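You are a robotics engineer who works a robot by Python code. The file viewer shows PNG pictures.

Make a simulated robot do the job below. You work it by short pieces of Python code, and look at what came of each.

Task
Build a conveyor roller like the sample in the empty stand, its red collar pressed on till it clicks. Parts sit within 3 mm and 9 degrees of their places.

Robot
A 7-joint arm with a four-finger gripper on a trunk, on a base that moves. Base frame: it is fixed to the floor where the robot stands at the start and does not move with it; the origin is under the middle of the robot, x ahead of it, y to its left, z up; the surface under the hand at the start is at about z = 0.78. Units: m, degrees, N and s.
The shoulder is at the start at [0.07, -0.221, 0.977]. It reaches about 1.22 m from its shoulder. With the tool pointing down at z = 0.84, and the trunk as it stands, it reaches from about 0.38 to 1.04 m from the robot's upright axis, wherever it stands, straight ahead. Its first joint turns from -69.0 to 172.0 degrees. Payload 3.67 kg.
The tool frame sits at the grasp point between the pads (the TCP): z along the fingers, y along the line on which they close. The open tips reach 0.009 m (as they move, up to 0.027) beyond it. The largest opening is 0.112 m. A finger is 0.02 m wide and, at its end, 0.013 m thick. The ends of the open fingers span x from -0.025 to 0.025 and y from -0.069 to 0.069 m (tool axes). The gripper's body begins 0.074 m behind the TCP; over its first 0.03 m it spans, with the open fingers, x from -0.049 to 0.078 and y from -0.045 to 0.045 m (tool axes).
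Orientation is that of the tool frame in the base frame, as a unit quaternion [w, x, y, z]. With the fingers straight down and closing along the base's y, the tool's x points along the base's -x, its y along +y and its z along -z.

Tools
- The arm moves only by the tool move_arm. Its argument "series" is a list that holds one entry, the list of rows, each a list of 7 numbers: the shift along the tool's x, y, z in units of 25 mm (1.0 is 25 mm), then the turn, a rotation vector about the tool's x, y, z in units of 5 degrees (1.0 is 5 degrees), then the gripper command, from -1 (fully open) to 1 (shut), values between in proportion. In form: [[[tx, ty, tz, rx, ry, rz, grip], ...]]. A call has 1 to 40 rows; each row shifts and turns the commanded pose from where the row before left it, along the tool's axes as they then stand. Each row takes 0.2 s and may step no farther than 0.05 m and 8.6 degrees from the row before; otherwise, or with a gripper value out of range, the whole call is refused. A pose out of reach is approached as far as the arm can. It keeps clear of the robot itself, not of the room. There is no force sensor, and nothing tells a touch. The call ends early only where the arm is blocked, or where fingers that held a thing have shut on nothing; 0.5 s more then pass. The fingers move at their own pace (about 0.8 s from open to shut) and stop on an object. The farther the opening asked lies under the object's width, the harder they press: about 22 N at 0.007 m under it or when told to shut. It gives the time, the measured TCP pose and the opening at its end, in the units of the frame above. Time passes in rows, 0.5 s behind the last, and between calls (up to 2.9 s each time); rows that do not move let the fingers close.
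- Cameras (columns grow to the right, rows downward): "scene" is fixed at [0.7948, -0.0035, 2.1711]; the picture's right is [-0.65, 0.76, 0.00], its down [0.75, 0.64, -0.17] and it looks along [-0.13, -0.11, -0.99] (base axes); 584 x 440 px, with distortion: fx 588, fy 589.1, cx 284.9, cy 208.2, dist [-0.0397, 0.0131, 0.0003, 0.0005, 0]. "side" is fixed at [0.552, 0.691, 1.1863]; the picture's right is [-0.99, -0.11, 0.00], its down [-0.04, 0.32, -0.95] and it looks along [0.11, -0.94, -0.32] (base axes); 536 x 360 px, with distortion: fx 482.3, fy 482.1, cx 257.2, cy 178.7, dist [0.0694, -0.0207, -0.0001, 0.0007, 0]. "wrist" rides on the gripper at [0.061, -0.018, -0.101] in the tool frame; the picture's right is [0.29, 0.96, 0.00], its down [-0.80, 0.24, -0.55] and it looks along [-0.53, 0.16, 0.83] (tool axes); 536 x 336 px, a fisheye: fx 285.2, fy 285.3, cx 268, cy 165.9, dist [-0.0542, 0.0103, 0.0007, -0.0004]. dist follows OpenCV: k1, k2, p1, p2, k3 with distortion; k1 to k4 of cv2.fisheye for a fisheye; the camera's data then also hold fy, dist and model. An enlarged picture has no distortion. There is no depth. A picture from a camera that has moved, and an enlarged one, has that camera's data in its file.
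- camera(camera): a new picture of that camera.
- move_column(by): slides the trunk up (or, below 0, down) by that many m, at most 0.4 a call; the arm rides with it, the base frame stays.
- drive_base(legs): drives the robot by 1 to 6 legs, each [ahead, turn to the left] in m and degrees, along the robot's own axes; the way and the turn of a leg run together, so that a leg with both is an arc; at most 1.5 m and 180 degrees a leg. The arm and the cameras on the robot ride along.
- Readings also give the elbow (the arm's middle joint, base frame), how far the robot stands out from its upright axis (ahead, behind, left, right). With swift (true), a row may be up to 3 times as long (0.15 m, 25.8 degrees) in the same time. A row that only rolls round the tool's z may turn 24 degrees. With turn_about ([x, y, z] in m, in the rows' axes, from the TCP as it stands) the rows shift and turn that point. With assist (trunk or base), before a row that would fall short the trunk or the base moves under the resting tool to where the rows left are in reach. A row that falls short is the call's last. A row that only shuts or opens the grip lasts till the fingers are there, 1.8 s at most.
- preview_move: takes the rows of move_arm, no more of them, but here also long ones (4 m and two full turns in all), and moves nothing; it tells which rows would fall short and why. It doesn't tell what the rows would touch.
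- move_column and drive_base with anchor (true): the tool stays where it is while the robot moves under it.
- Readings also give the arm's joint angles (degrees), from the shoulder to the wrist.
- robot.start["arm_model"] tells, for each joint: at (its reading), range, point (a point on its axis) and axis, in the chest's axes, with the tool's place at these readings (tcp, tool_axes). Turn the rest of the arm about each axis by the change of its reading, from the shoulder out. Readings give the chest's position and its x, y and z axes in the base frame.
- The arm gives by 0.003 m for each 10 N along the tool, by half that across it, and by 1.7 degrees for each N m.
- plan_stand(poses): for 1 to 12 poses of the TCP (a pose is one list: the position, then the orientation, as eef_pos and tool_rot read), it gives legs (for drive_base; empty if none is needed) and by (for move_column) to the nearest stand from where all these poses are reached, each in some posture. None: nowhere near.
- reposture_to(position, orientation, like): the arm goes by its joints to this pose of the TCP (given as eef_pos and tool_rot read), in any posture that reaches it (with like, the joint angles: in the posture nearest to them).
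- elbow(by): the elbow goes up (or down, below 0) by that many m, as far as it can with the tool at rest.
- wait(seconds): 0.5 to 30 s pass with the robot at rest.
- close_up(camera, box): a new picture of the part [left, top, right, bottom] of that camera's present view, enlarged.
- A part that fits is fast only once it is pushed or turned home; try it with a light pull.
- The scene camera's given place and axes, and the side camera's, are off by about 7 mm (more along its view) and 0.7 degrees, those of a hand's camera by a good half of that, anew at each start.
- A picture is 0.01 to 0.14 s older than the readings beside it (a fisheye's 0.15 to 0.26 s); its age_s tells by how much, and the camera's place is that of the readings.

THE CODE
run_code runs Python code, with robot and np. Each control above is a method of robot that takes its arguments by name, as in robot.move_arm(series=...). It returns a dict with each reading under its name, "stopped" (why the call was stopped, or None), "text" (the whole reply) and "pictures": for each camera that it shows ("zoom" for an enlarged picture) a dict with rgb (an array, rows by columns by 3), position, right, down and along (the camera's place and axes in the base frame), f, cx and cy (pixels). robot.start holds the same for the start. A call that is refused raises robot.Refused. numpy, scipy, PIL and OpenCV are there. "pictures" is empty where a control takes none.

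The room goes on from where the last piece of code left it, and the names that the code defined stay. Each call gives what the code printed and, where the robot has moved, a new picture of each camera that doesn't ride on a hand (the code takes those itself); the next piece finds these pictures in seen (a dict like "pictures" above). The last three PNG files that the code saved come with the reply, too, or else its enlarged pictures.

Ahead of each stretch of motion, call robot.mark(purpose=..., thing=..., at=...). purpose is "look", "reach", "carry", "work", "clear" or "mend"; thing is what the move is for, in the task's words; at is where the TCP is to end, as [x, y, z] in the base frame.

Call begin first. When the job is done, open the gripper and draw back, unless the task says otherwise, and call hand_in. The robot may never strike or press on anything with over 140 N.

Request:
begin()

```text
The code runs in /workdir/runs/start0.
t: 0.0
eef_pos: [0.6353, -0.0051, 1.0447]
tool_rot: [0.0, 0.0, 1.0, 0.0]
opening: 0.1121
joint angles: [164.8, -2.2, 23.0, 104.5, -4.5, -60.7, 24.9]
elbow: [0.2382, -0.189, 1.4686]
trunk travel left (down, up): [-0.425, 0.415]
robot x, y, heading: [0.0001, 0.0009, -0.0]
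stands out: [0.7, 0.28, 0.3, 0.3]
chest position: [-0.0001, -0.0001, 0.977]
chest axes: [[1.0, 0.0, -0.0001], [0.0, 1.0, 0.0002], [0.0001, -0.0002, 1.0]]
at 0 s; pictures: scene, side
```

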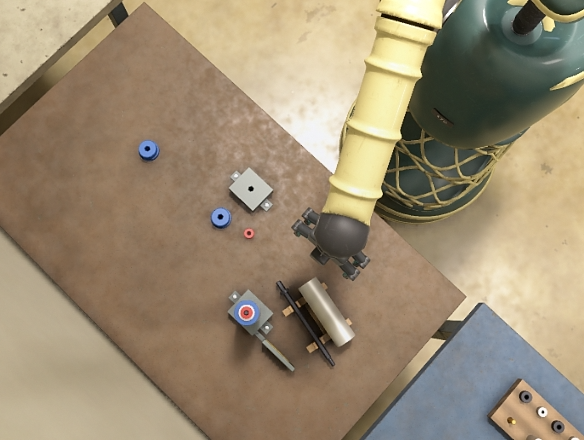

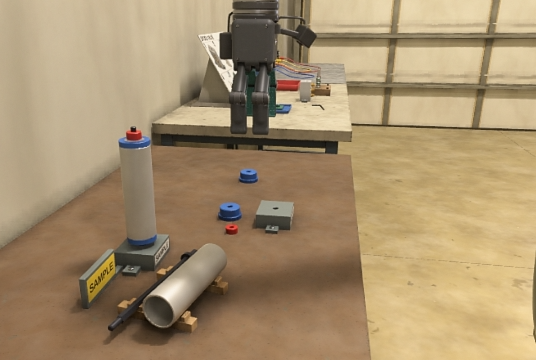

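```python
from PIL import Image
print(robot.start.keys())
print(robot.start['arm_model'])
for k,v in robot.start['pictures'].items():
    print(k,{a:b for a,b in v.items() if a!='rgb'})
def zoom(cam,box,name):
    r=robot.close_up(camera=cam,box=box)
    p=r['pictures']['zoom']
    Image.fromarray(p['rgb']).save(name+'.png')
    print(name,p['rgb'].shape,{a:b for a,b in p.items() if a!='rgb'})
    return p
z1=zoom('side',[70,115,220,285],'z1')
z2=zoom('side',[95,230,245,345],'z2')
z3=zoom('side',[205,160,305,245],'z3')
```

```text
dict_keys(['stopped', 'text', 't', 'eef_pos', 'tool_rot', 'opening', 'joint angles', 'elbow', 'trunk travel left (down, up)', 'robot x, y, heading', 'stands out', 'chest position', 'chest axes', 'pictures', 'arm_model'])
{'at': [164.82, -2.2, 22.96, 104.49, -4.46, -60.73, 24.89], 'range': [[-66.0, 170.0], [-23.0, 147.0], [-147.0, 147.0], [2.0, 144.0], [-164.0, 164.0], [-115.0, 115.0], [-172.0, 172.0]], 'point': [[0.0699, -0.136, 0.0001], [0.0699, -0.2213, 0.0001], [0.1107, -0.2153, 0.1506], [0.2382, -0.187, 0.4923], [0.3771, -0.1256, 0.449], [0.6353, -0.0056, 0.2896], [0.6353, -0.0056, 0.2346]], 'axis': [[0.0, -1.0, 0.0002], [0.9652, 0.0, -0.2617], [0.2615, 0.0386, 0.9644], [-0.3857, 0.9201, 0.0677], [0.7913, 0.3676, -0.4886], [0.4214, -0.9069, 0.0001], [0.0003, 0.0, -1.0]], 'slides': [False, False, False, False, False, False, False], 'tcp': [0.6354, -0.0056, 0.0681], 'tool_axes': [[-1.0, -0.0005, -0.0003], [-0.0005, 1.0, 0.0], [0.0003, 0.0, -1.0]]}
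scene {'position': array([ 0.7948, -0.0035,  2.1711]), 'right': array([-0.652 ,  0.7582,  0.    ]), 'down': array([ 0.7475,  0.6427, -0.1679]), 'along': array([-0.1273, -0.1095, -0.9858]), 'f': 588.0, 'cx': 284.9, 'cy': 208.2, 'fy': 589.1, 'dist': array([-0.0397,  0.0131,  0.0003,  0.0005,  0.    ]), 'model': 'radial', 'age_s': 0.054}
wrist {'position': array([ 0.5747, -0.024 ,  1.1465]), 'right': array([-2.897e-01,  9.571e-01,  1.000e-04]), 'down': array([0.7971, 0.2412, 0.5537]), 'along': array([ 0.5299,  0.1604, -0.8327]), 'f': 285.2, 'cx': 268.0, 'cy': 165.9, 'fy': 285.3, 'dist': array([-0.0542,  0.0103,  0.0007, -0.0004]), 'model': 'fisheye', 'age_s': 0.195}
side {'position': array([0.552 , 0.691 , 1.1863]), 'right': array([-0.9934, -0.1143,  0.    ]), 'down': array([-0.0366,  0.3177, -0.9475]), 'along': array([ 0.1083, -0.9413, -0.3198]), 'f': 482.3, 'cx': 257.2, 'cy': 178.7, 'fy': 482.1, 'dist': array([ 0.0694, -0.0207, -0.0001,  0.0007,  0.    ]), 'model': 'radial', 'age_s': 0.044}
z1 (357, 536, 3) {'position': array([0.552 , 0.691 , 1.1863]), 'right': array([-0.9934, -0.1143,  0.    ]), 'down': array([-0.0366,  0.3177, -0.9475]), 'along': array([ 0.1083, -0.9413, -0.3198]), 'f': 1016.2, 'cx': 502.4, 'cy': 134.0, 'age_s': 0.044}
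z2 (357, 536, 3) {'position': array([0.552 , 0.691 , 1.1863]), 'right': array([-0.9934, -0.1143,  0.    ]), 'down': array([-0.0366,  0.3177, -0.9475]), 'along': array([ 0.1083, -0.9413, -0.3198]), 'f': 1509.3, 'cx': 538.9, 'cy': -159.5, 'age_s': 0.044}
z3 (357, 536, 3) {'position': array([0.552 , 0.691 , 1.1863]), 'right': array([-0.9934, -0.1143,  0.    ]), 'down': array([-0.0366,  0.3177, -0.9475]), 'along': array([ 0.1083, -0.9413, -0.3198]), 'f': 2027.4, 'cx': 277.2, 'cy': 78.7, 'age_s': 0.044}
at 0 s; pictures: z1.png, z2.png, z3.png
```

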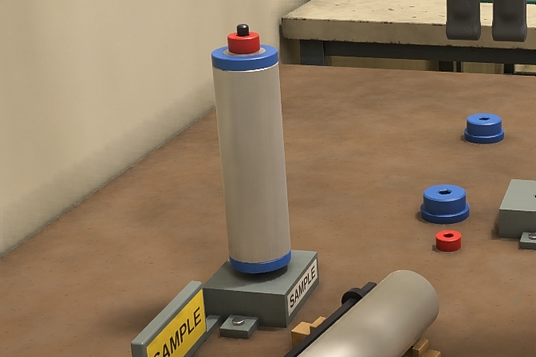

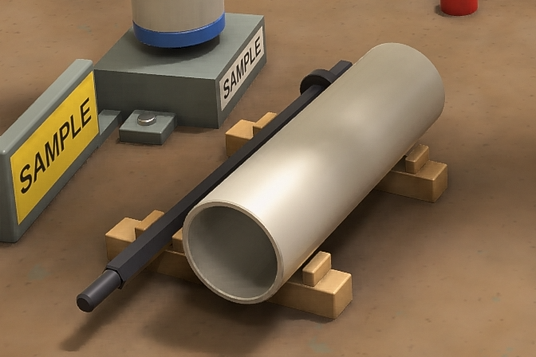

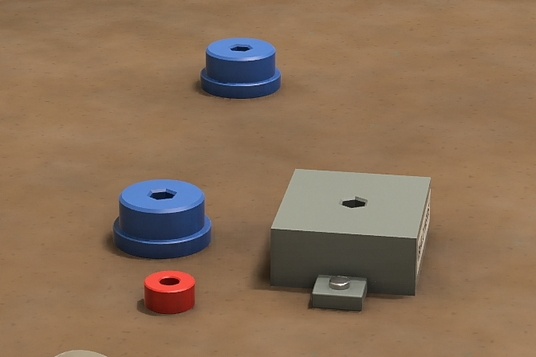

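```python
s1=zoom('scene',[195,160,295,245],'s1')
s2=zoom('scene',[260,270,370,375],'s2')
s3=zoom('scene',[205,275,305,375],'s3')
```

```text
s1 (443, 584, 3) {'position': array([ 0.7948, -0.0035,  2.1711]), 'right': array([-0.652 ,  0.7582,  0.    ]), 'down': array([ 0.7475,  0.6427, -0.1679]), 'along': array([-0.1273, -0.1095, -0.9858]), 'f': 3064.9, 'cx': 500.4, 'cy': 251.1, 'age_s': 0.054}
s2 (443, 584, 3) {'position': array([ 0.7948, -0.0035,  2.1711]), 'right': array([-0.652 ,  0.7582,  0.    ]), 'down': array([ 0.7475,  0.6427, -0.1679]), 'along': array([-0.1273, -0.1095, -0.9858]), 'f': 2469.7, 'cx': 165.1, 'cy': -259.1, 'age_s': 0.054}
s3 (443, 584, 3) {'position': array([ 0.7948, -0.0035,  2.1711]), 'right': array([-0.652 ,  0.7582,  0.    ]), 'down': array([ 0.7475,  0.6427, -0.1679]), 'along': array([-0.1273, -0.1095, -0.9858]), 'f': 2593.6, 'cx': 424.5, 'cy': -294.3, 'age_s': 0.054}
at 0 s; pictures: s1.png, s2.png, s3.png
```

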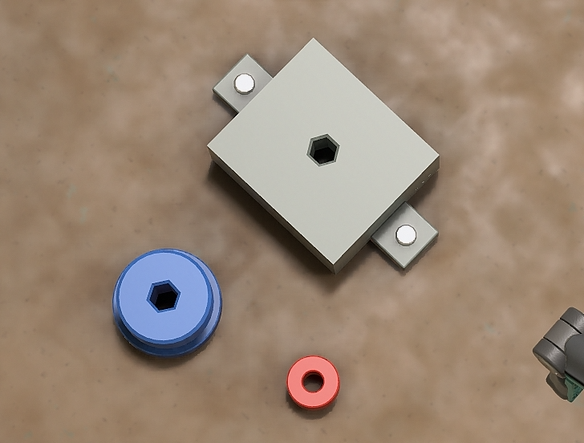

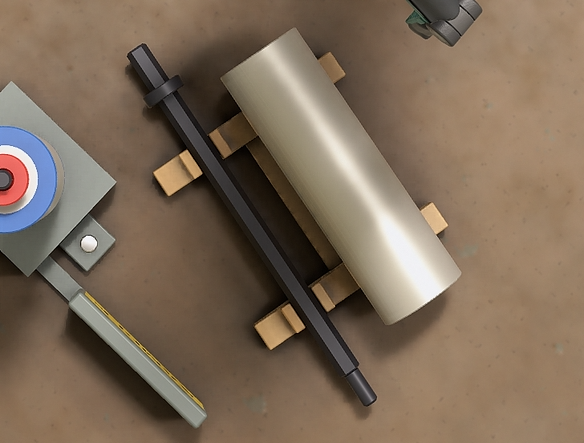

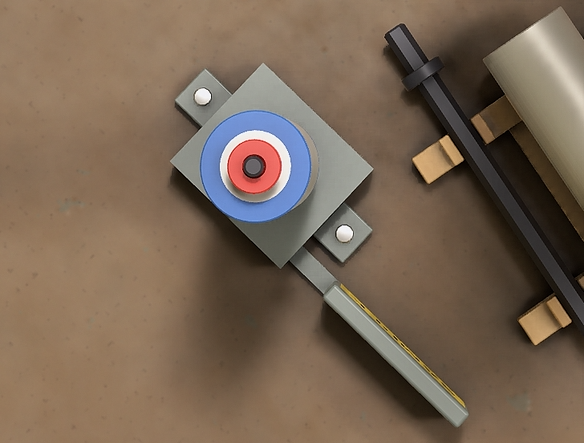

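```python
r=robot.camera(camera='wrist')
w0=r['pictures']['wrist']
Image.fromarray(w0['rgb']).resize((1072,672),Image.LANCZOS).save('w0.png')
print({a:b for a,b in w0.items() if a!='rgb'})
print(r['text'])
```

```text
{'position': array([ 0.5747, -0.024 ,  1.1465]), 'right': array([-2.897e-01,  9.571e-01,  1.000e-04]), 'down': array([0.7971, 0.2412, 0.5537]), 'along': array([ 0.5299,  0.1604, -0.8327]), 'f': 285.2, 'cx': 268.0, 'cy': 165.9, 'fy': 285.3, 'dist': array([-0.0542,  0.0103,  0.0007, -0.0004]), 'model': 'fisheye', 'age_s': 0.195}
taken
at 0 s; pictures: w0.png
```

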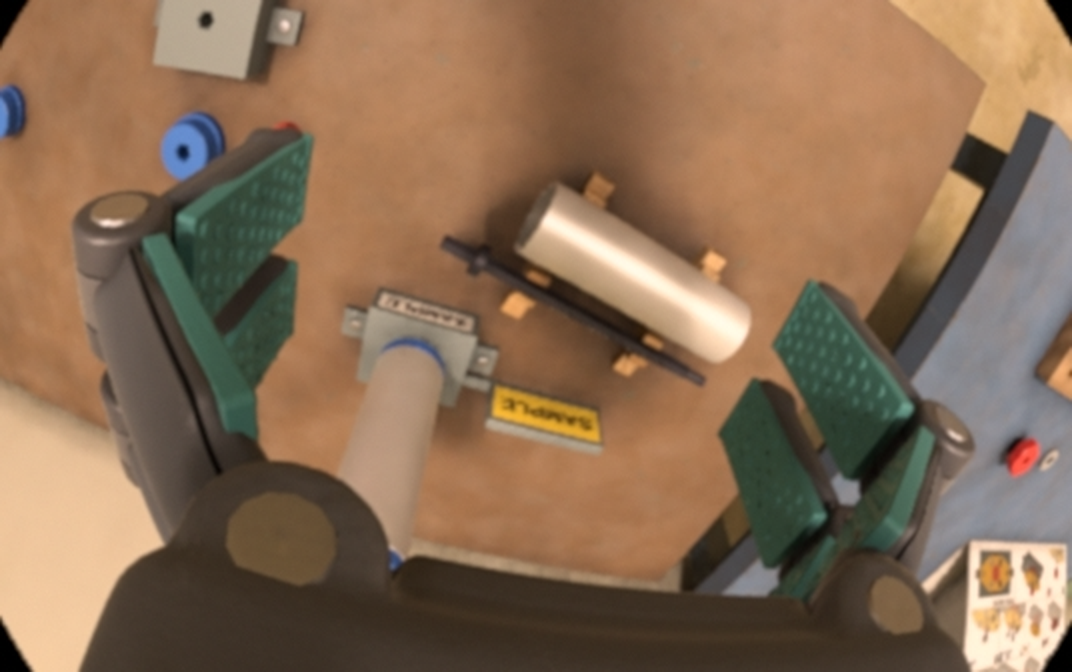

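```python
import cv2
from scipy.spatial.transform import Rotation as Rot
np.set_printoptions(precision=4,suppress=True,linewidth=160)
def zoom(cam,box,name,sc=2):
    r=robot.close_up(camera=cam,box=box)
    p=r['pictures']['zoom']
    im=Image.fromarray(p['rgb']); im=im.resize((im.width*sc,im.height*sc),Image.BICUBIC); im.save(name+'.png')
    p['sc']=sc
    print(name,p['rgb'].shape,p['f'],p['cx'],p['cy'])
    return p
a1=zoom('side',[90,115,180,175],'a1')
a2=zoom('side',[100,222,190,282],'a2')
a3=zoom('side',[210,185,300,245],'a3')
```

```text
a1 (357, 536, 3) 2876.9 992.8 379.1
a2 (357, 536, 3) 2876.9 933.2 -256.8
a3 (357, 536, 3) 2873.0 281.0 -37.5
at 0 s; pictures: a1.png, a2.png, a3.png
```

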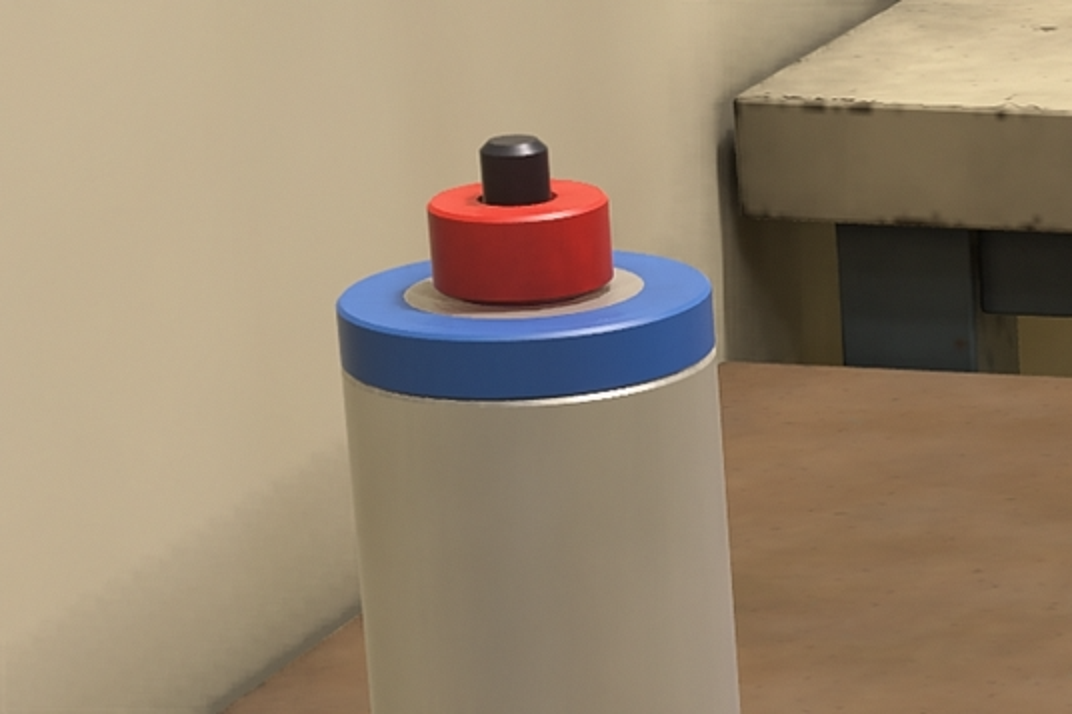

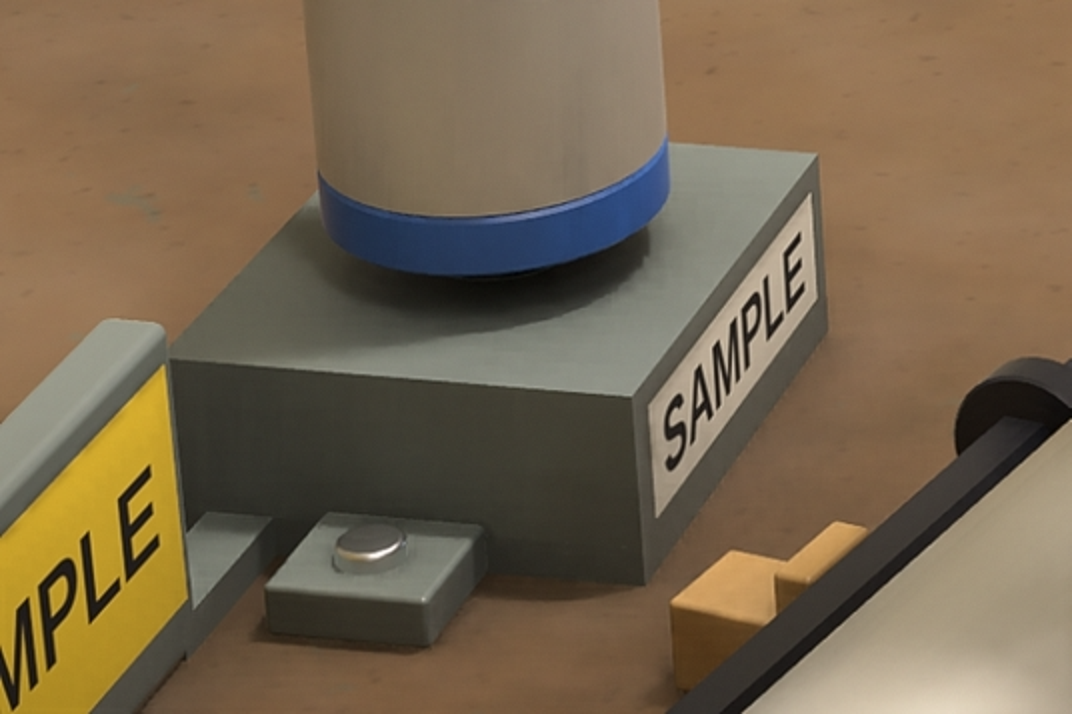

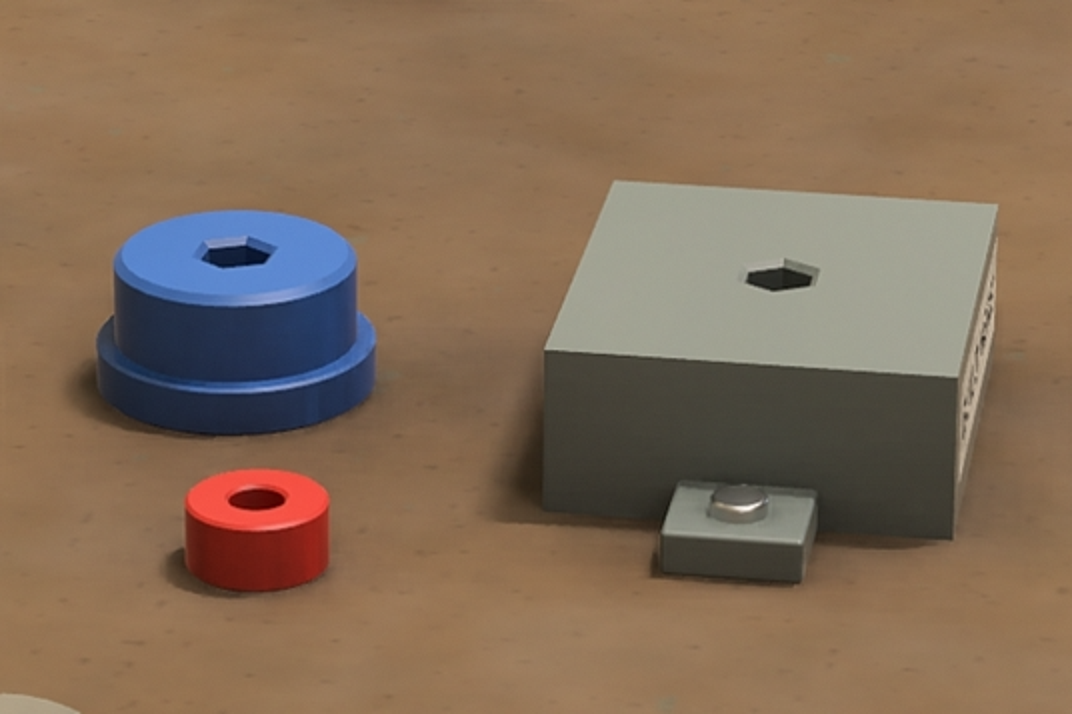

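```python
b1=zoom('scene',[196,165,293,238],'b1')
b2=zoom('scene',[100,114,197,187],'b2')
b3=zoom('scene',[200,278,297,351],'b3')
```

```text
b1 (443, 584, 3) 3534.6 535.2 261.6
b2 (443, 584, 3) 3506.9 1108.9 566.3
b3 (443, 584, 3) 3528.4 511.2 -416.7
at 0 s; pictures: b1.png, b2.png, b3.png
```

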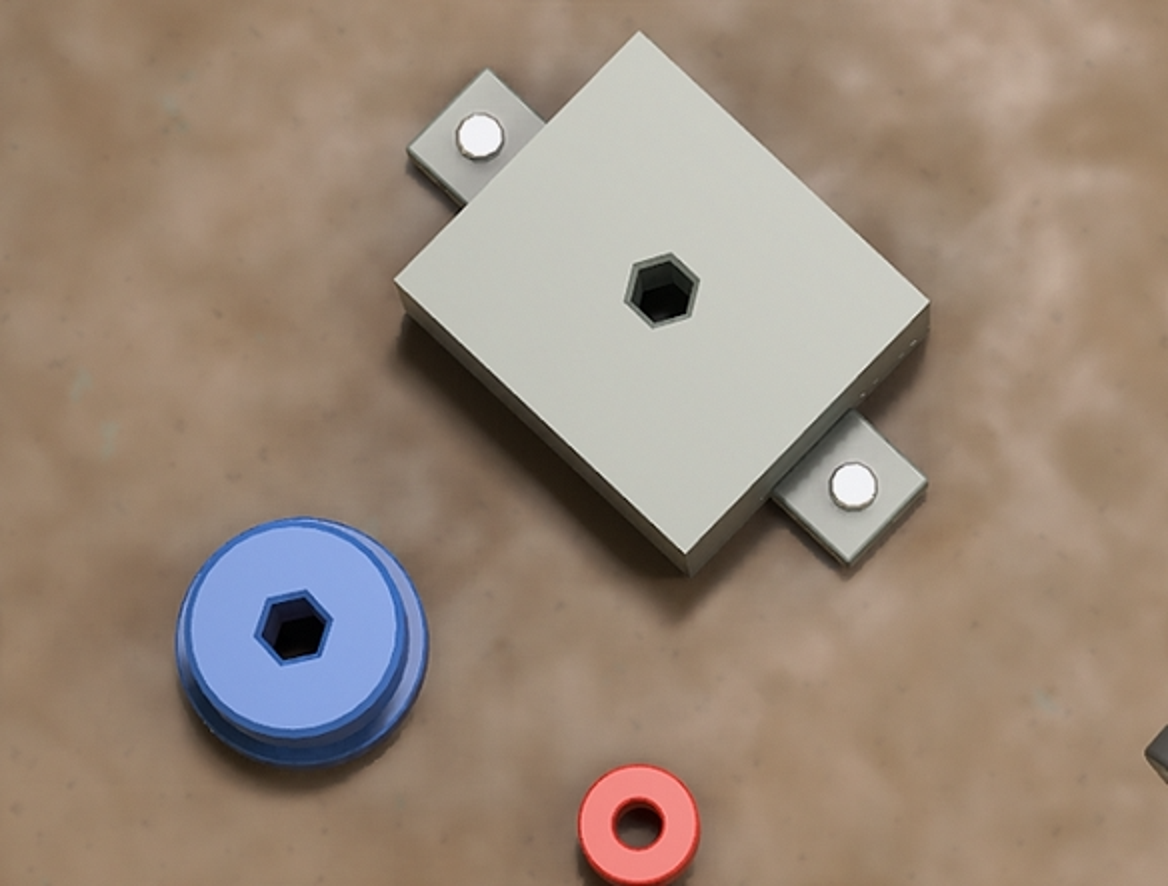

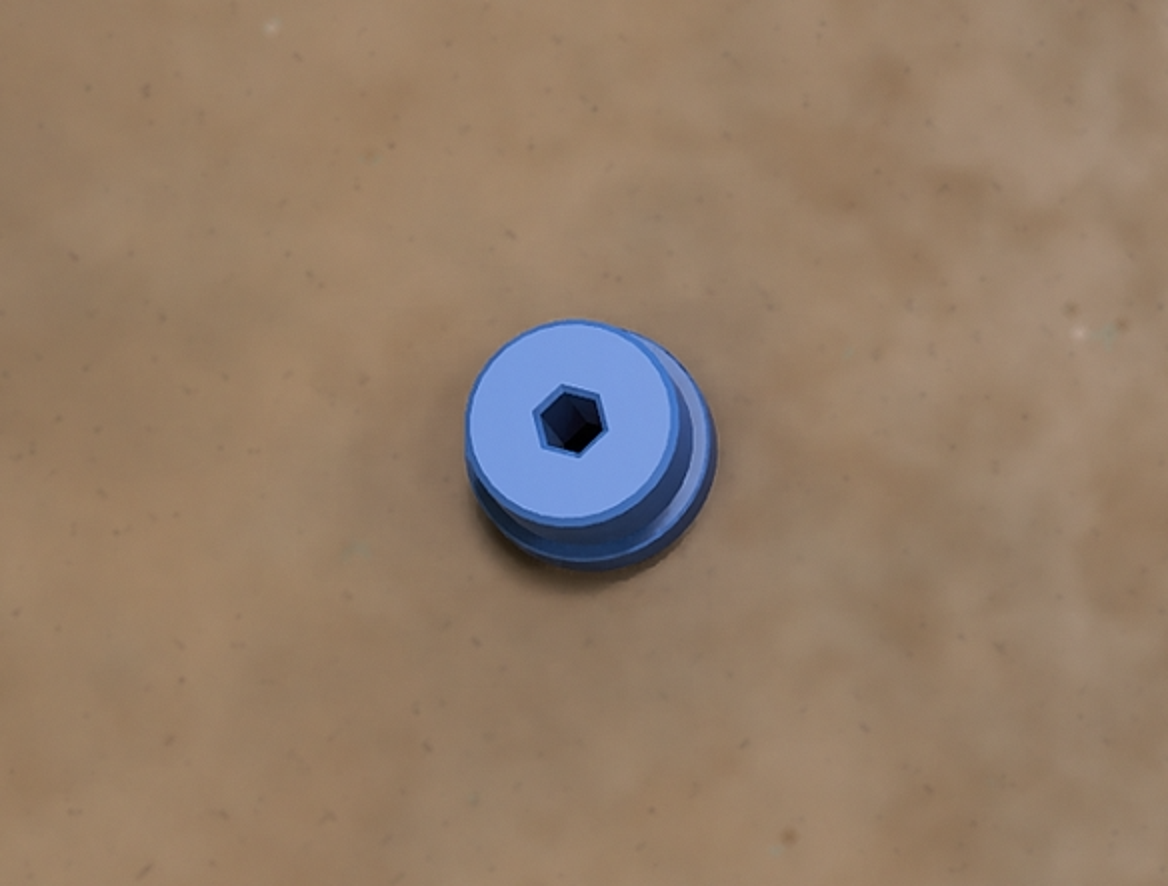

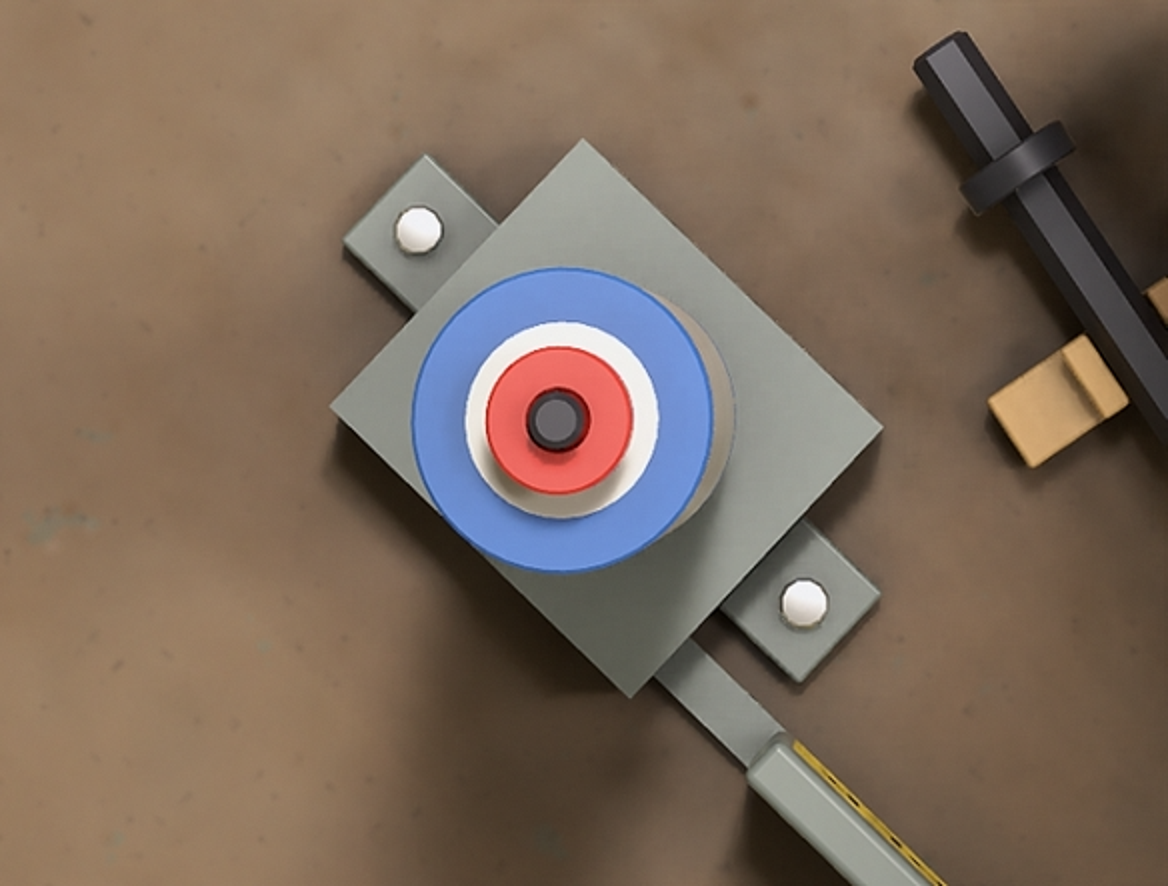

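```python
b4=zoom('scene',[260,268,357,341],'b4')
b5=zoom('scene',[275,305,372,378],'b5')
a4=zoom('side',[100,280,190,340],'a4')
```

```text
b4 (443, 584, 3) 3531.5 150.0 -357.1
b5 (443, 584, 3) 3525.3 59.7 -578.5
a4 (357, 536, 3) 2888.7 934.2 -601.5
at 0 s; pictures: b4.png, b5.png, a4.png
```

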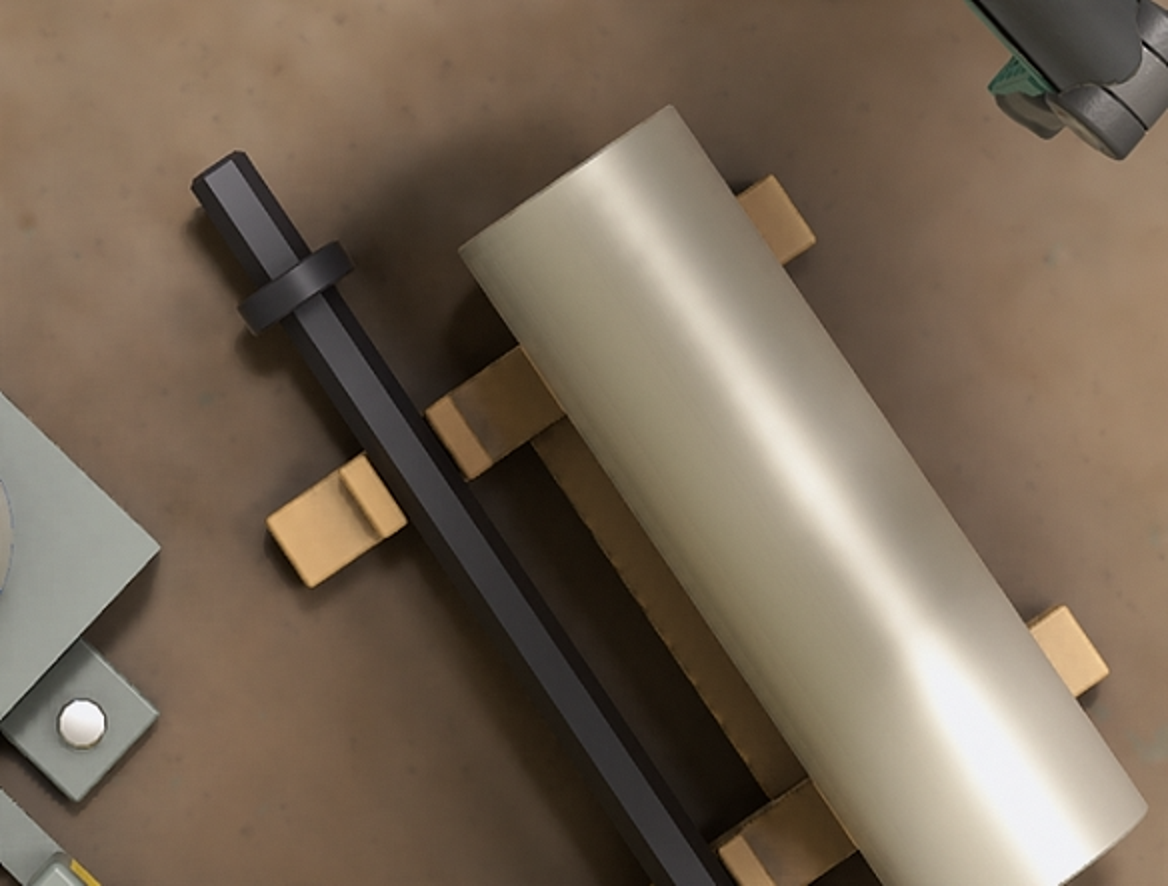

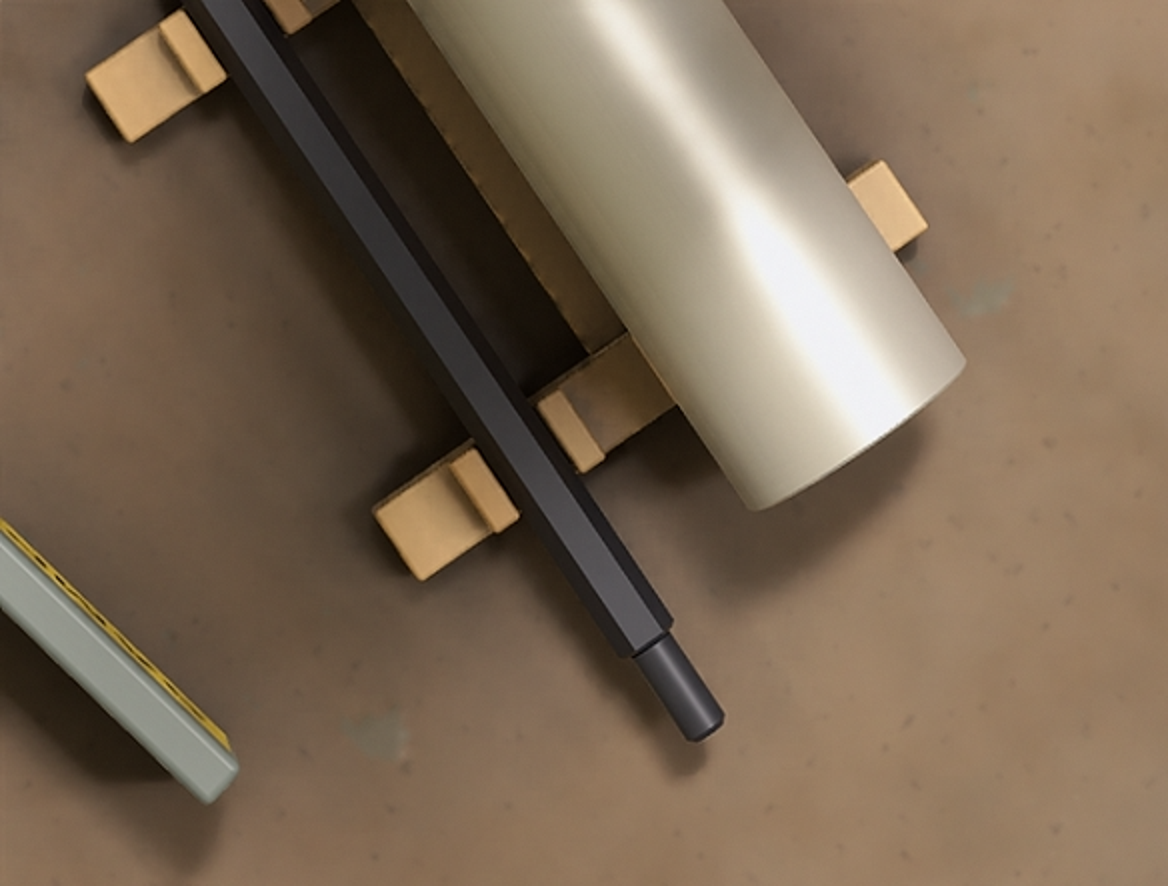

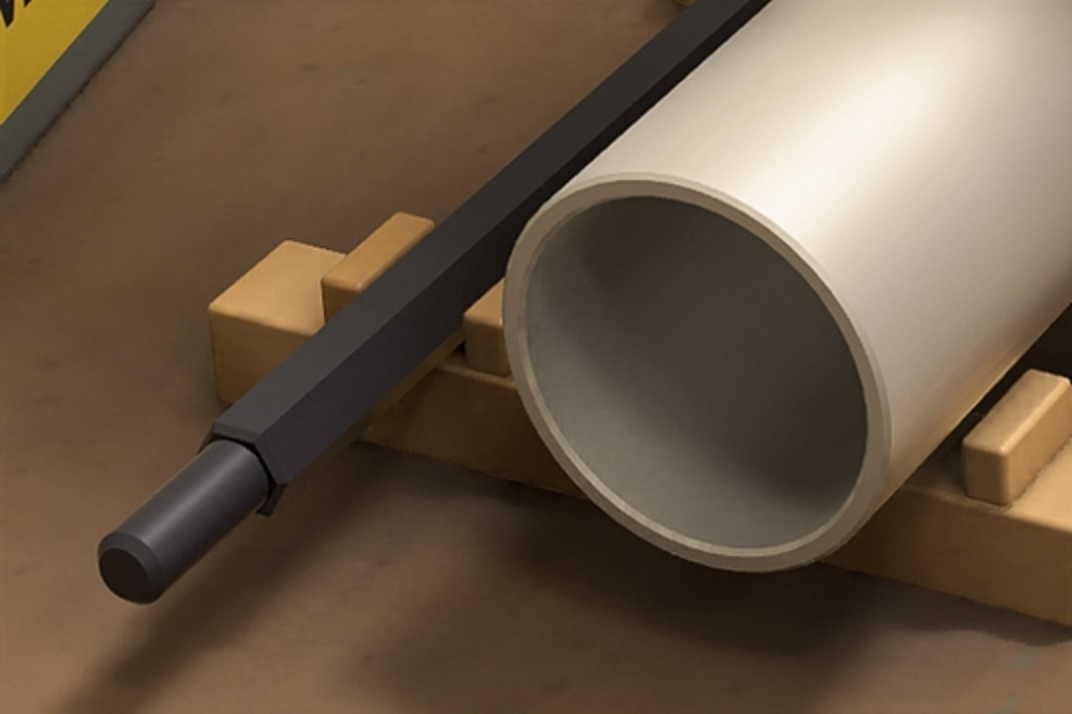

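```python
def camR(p): 
    M=np.array([p['right'],p['down'],p['along']]).T
    U,_,Vt=np.linalg.svd(M); return U@Vt
def nrm(p,u,v):
    sc=p.get('sc',1)
    return np.array([((u+0.5)/sc-0.5-p['cx'])/p['f'],((v+0.5)/sc-0.5-p['cy'])/p['f'],1.0])
def ray(p,u,v):
    d=camR(p)@nrm(p,u,v); return np.array(p['position']),d/np.linalg.norm(d)
def onz(p,u,v,z):
    o,d=ray(p,u,v); return o+d*(z-o[2])/d[2]
def tri(*obs):
    A=np.zeros((3,3));b=np.zeros(3);rs=[ray(*o) for o in obs]
    for o,d in rs:
        M=np.eye(3)-np.outer(d,d);A+=M;b+=M@o
    X=np.linalg.solve(A,b)
    return X,[round(1000*np.linalg.norm(np.cross(X-o,d)),2) for o,d in rs]
pts={
'st_hole':[(b1,662,290),(a3,780,274)],
'st_c1':[(b1,639,31),(a3,998,205)],
'st_c2':[(b1,395,280),(a3,614,181)],
'st_c3':[(b1,685,554),(a3,545,349)],
'st_c4':[(b1,929,301),(a3,958,377)],
'cap1':[(b1,294,628),(a3,236,252)],
'col':[(b1,638,824),(a3,257,496)],
'sa_top':[(b3,556,420),(a1,514,142)],
'sa_c1':[(b3,583,139),(a2,818,154)],
'sa_c4':[(b3,883,427),(a2,633,397)],
'sa_c3':[(b3,631,698),(a2,168,358)],
'sa_b':[(b3,804,603),(a2,369,541)],
'st_b':[(b1,854,486),(a3,738,497)],
'sh_tip':[(b5,709,734),(a4,126,573)],
'tube_e':[(b5,862,437),(a4,696,372)],
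}
for k,o in pts.items(): print(k,*tri(*o))
```

```text
st_hole [ 0.6283 -0.2483  0.8024] [np.float64(6.92), np.float64(6.92)]
st_c1 [ 0.5916 -0.2863  0.8023] [np.float64(7.04), np.float64(7.04)]
st_c2 [ 0.6617 -0.2897  0.8027] [np.float64(6.44), np.float64(6.44)]
st_c3 [ 0.6654 -0.2102  0.8024] [np.float64(6.69), np.float64(6.69)]
st_c4 [ 0.5951 -0.2068  0.8019] [np.float64(7.25), np.float64(7.25)]
cap1 [ 0.7268 -0.2596  0.7978] [np.float64(6.09), np.float64(6.09)]
col [ 0.7109 -0.1845  0.7842] [np.float64(6.29), np.float64(6.29)]
sa_top [ 0.8462 -0.0569  1.0135] [np.float64(4.23), np.float64(4.23)]
sa_c1 [ 0.812  -0.0977  0.802 ] [np.float64(5.18), np.float64(5.18)]
sa_c4 [ 0.8157 -0.0184  0.801 ] [np.float64(5.08), np.float64(5.08)]
sa_c3 [ 0.8856 -0.0216  0.8015] [np.float64(4.74), np.float64(4.74)]
sa_b [ 0.852  -0.0082  0.7813] [np.float64(4.46), np.float64(4.46)]
st_b [ 0.6311 -0.1966  0.7826] [np.float64(6.87), np.float64(6.87)]
sh_tip [0.8156 0.164  0.7873] [np.float64(4.66), np.float64(4.66)]
tube_e [0.7536 0.1485 0.808 ] [np.float64(5.55), np.float64(5.55)]
at 0 s; pictures: none, as the robot has not moved
```

```python
c1=zoom('wrist',[60,0,200,95],'c1')
c2=zoom('wrist',[160,105,310,230],'c2')
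c3=zoom('wrist',[250,80,390,200],'c3')
```

```text
c1 (536, 536, 3) 595.8 684.8 618.5
c2 (536, 536, 3) 955.0 391.2 261.7
c3 (536, 536, 3) 982.4 64.1 370.1
at 0 s; pictures: c1.png, c2.png, c3.png
```

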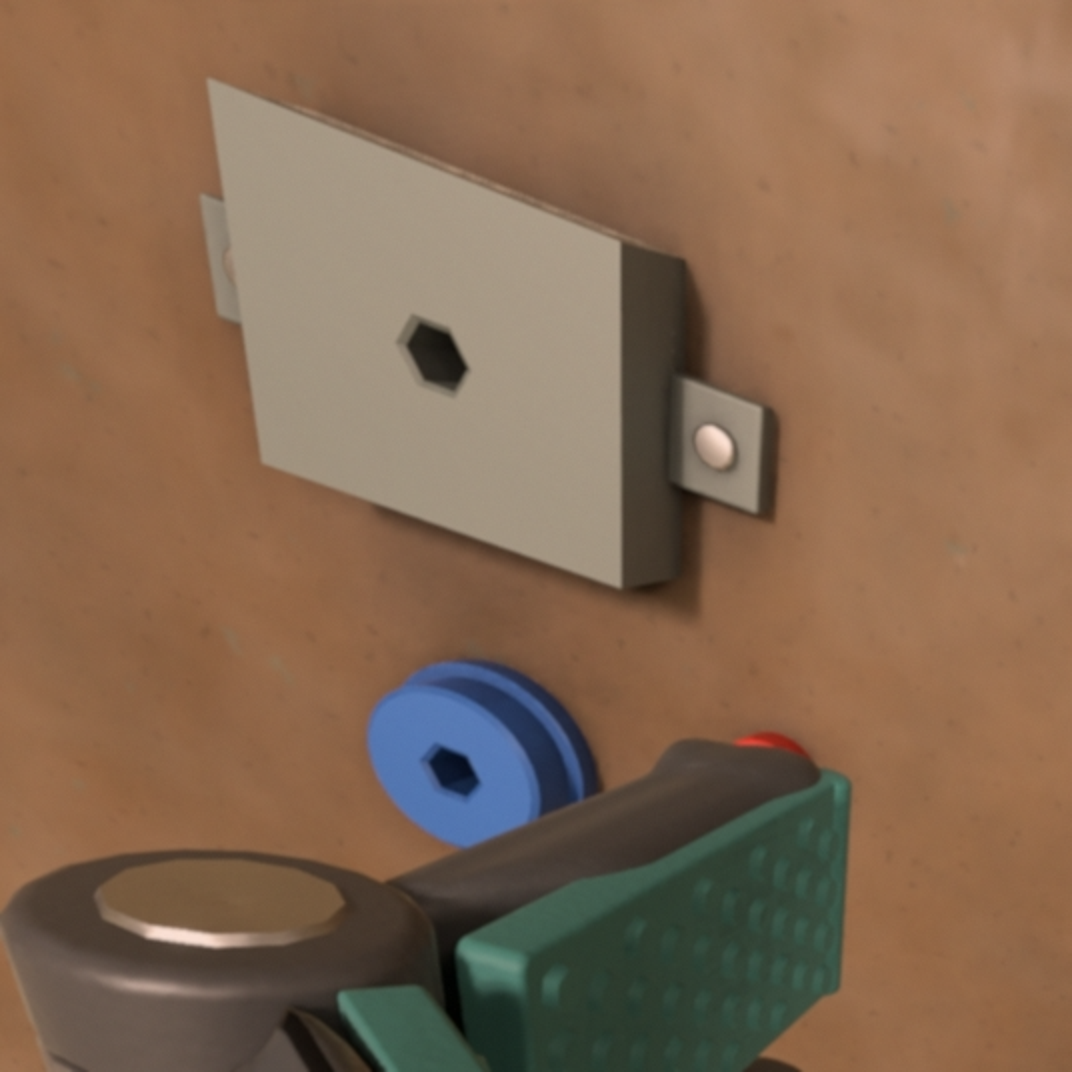

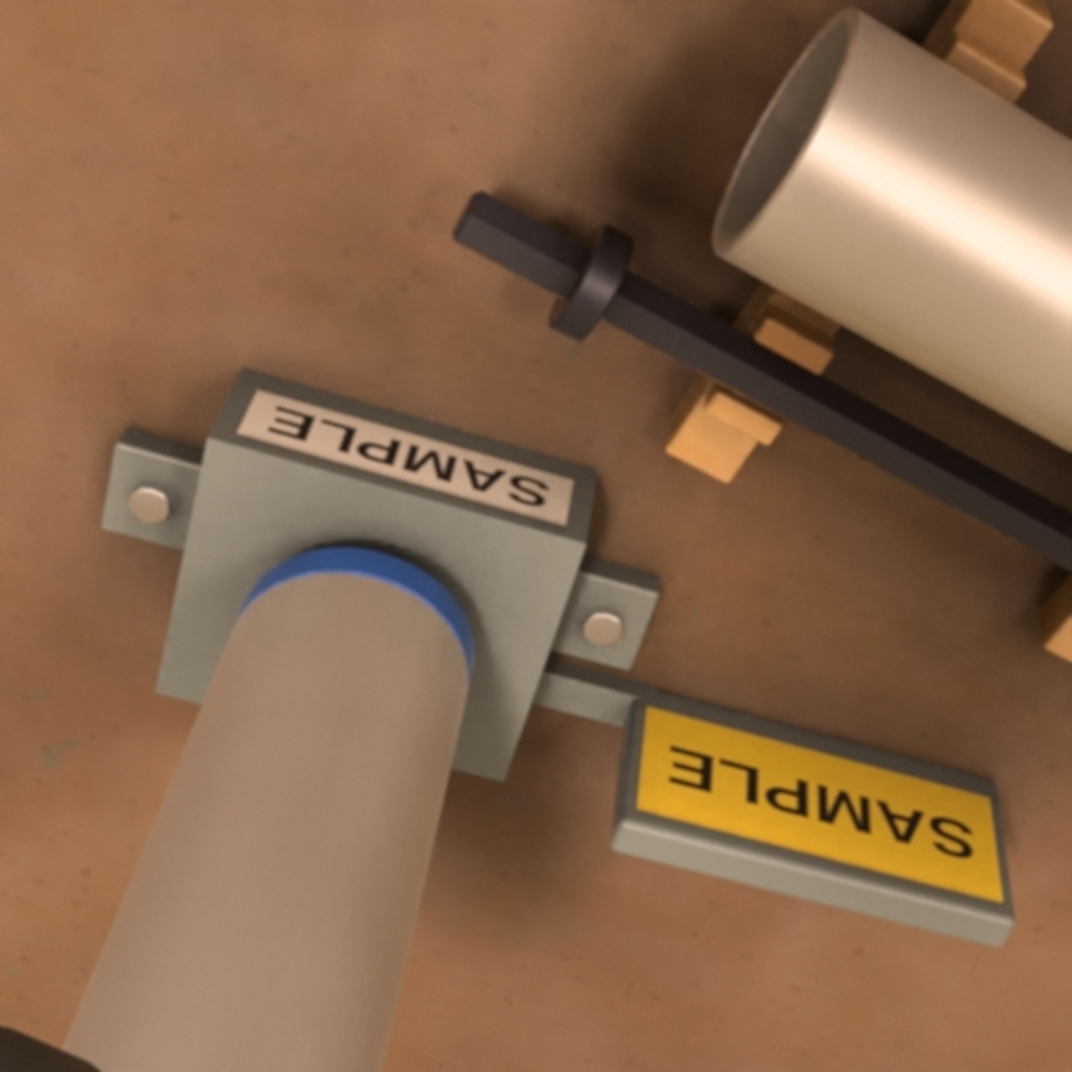

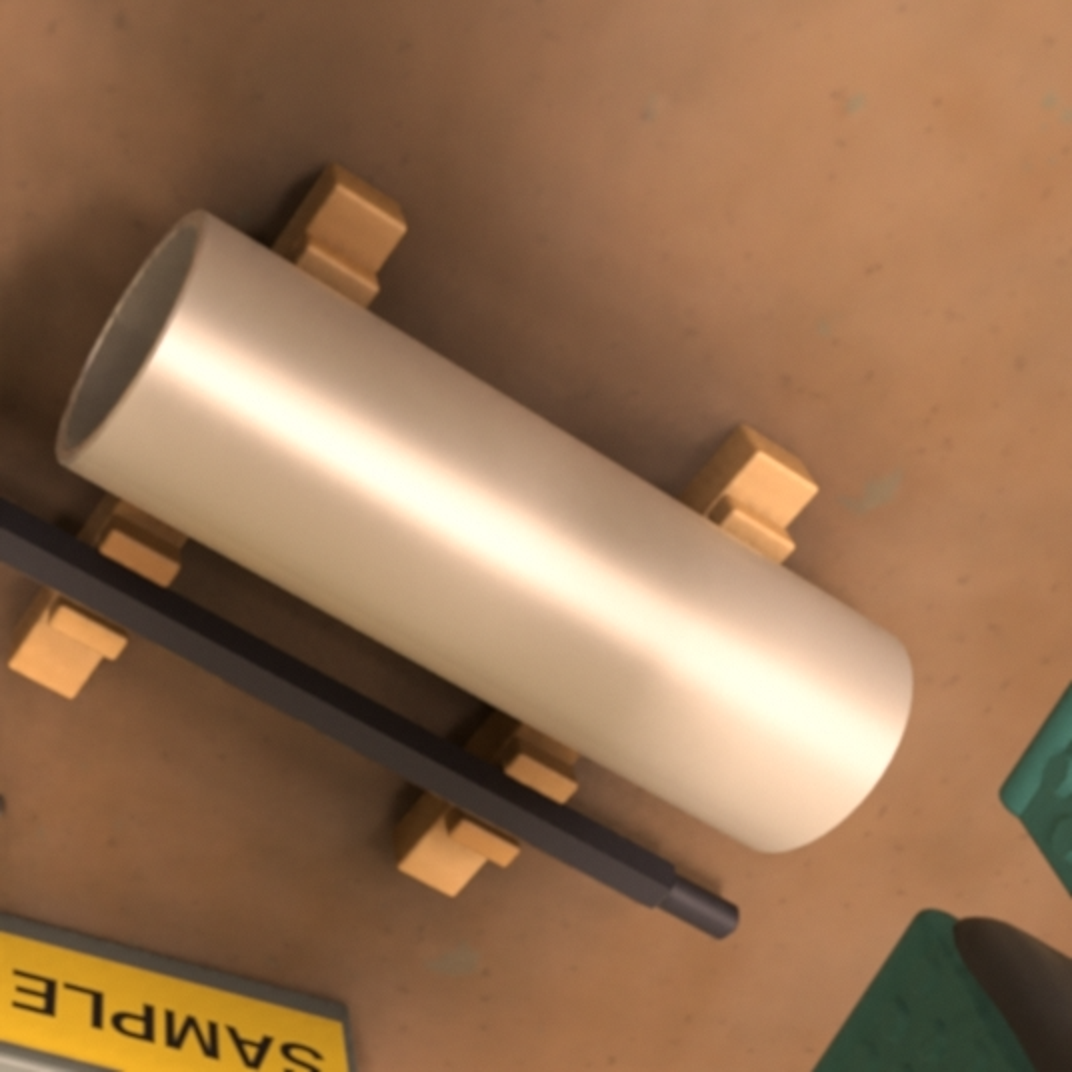

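```python
g1=zoom('side',[190,0,330,140],'g1')
g2=zoom('scene',[280,200,380,285],'g2')
g3=zoom('side',[205,150,295,210],'g3')
```

```text
g1 (357, 536, 3) 1243.9 260.7 456.9
g2 (443, 584, 3) 3064.9 56.7 42.6
g3 (357, 536, 3) 2873.0 310.7 170.8
at 0 s; pictures: g1.png, g2.png, g3.png
```

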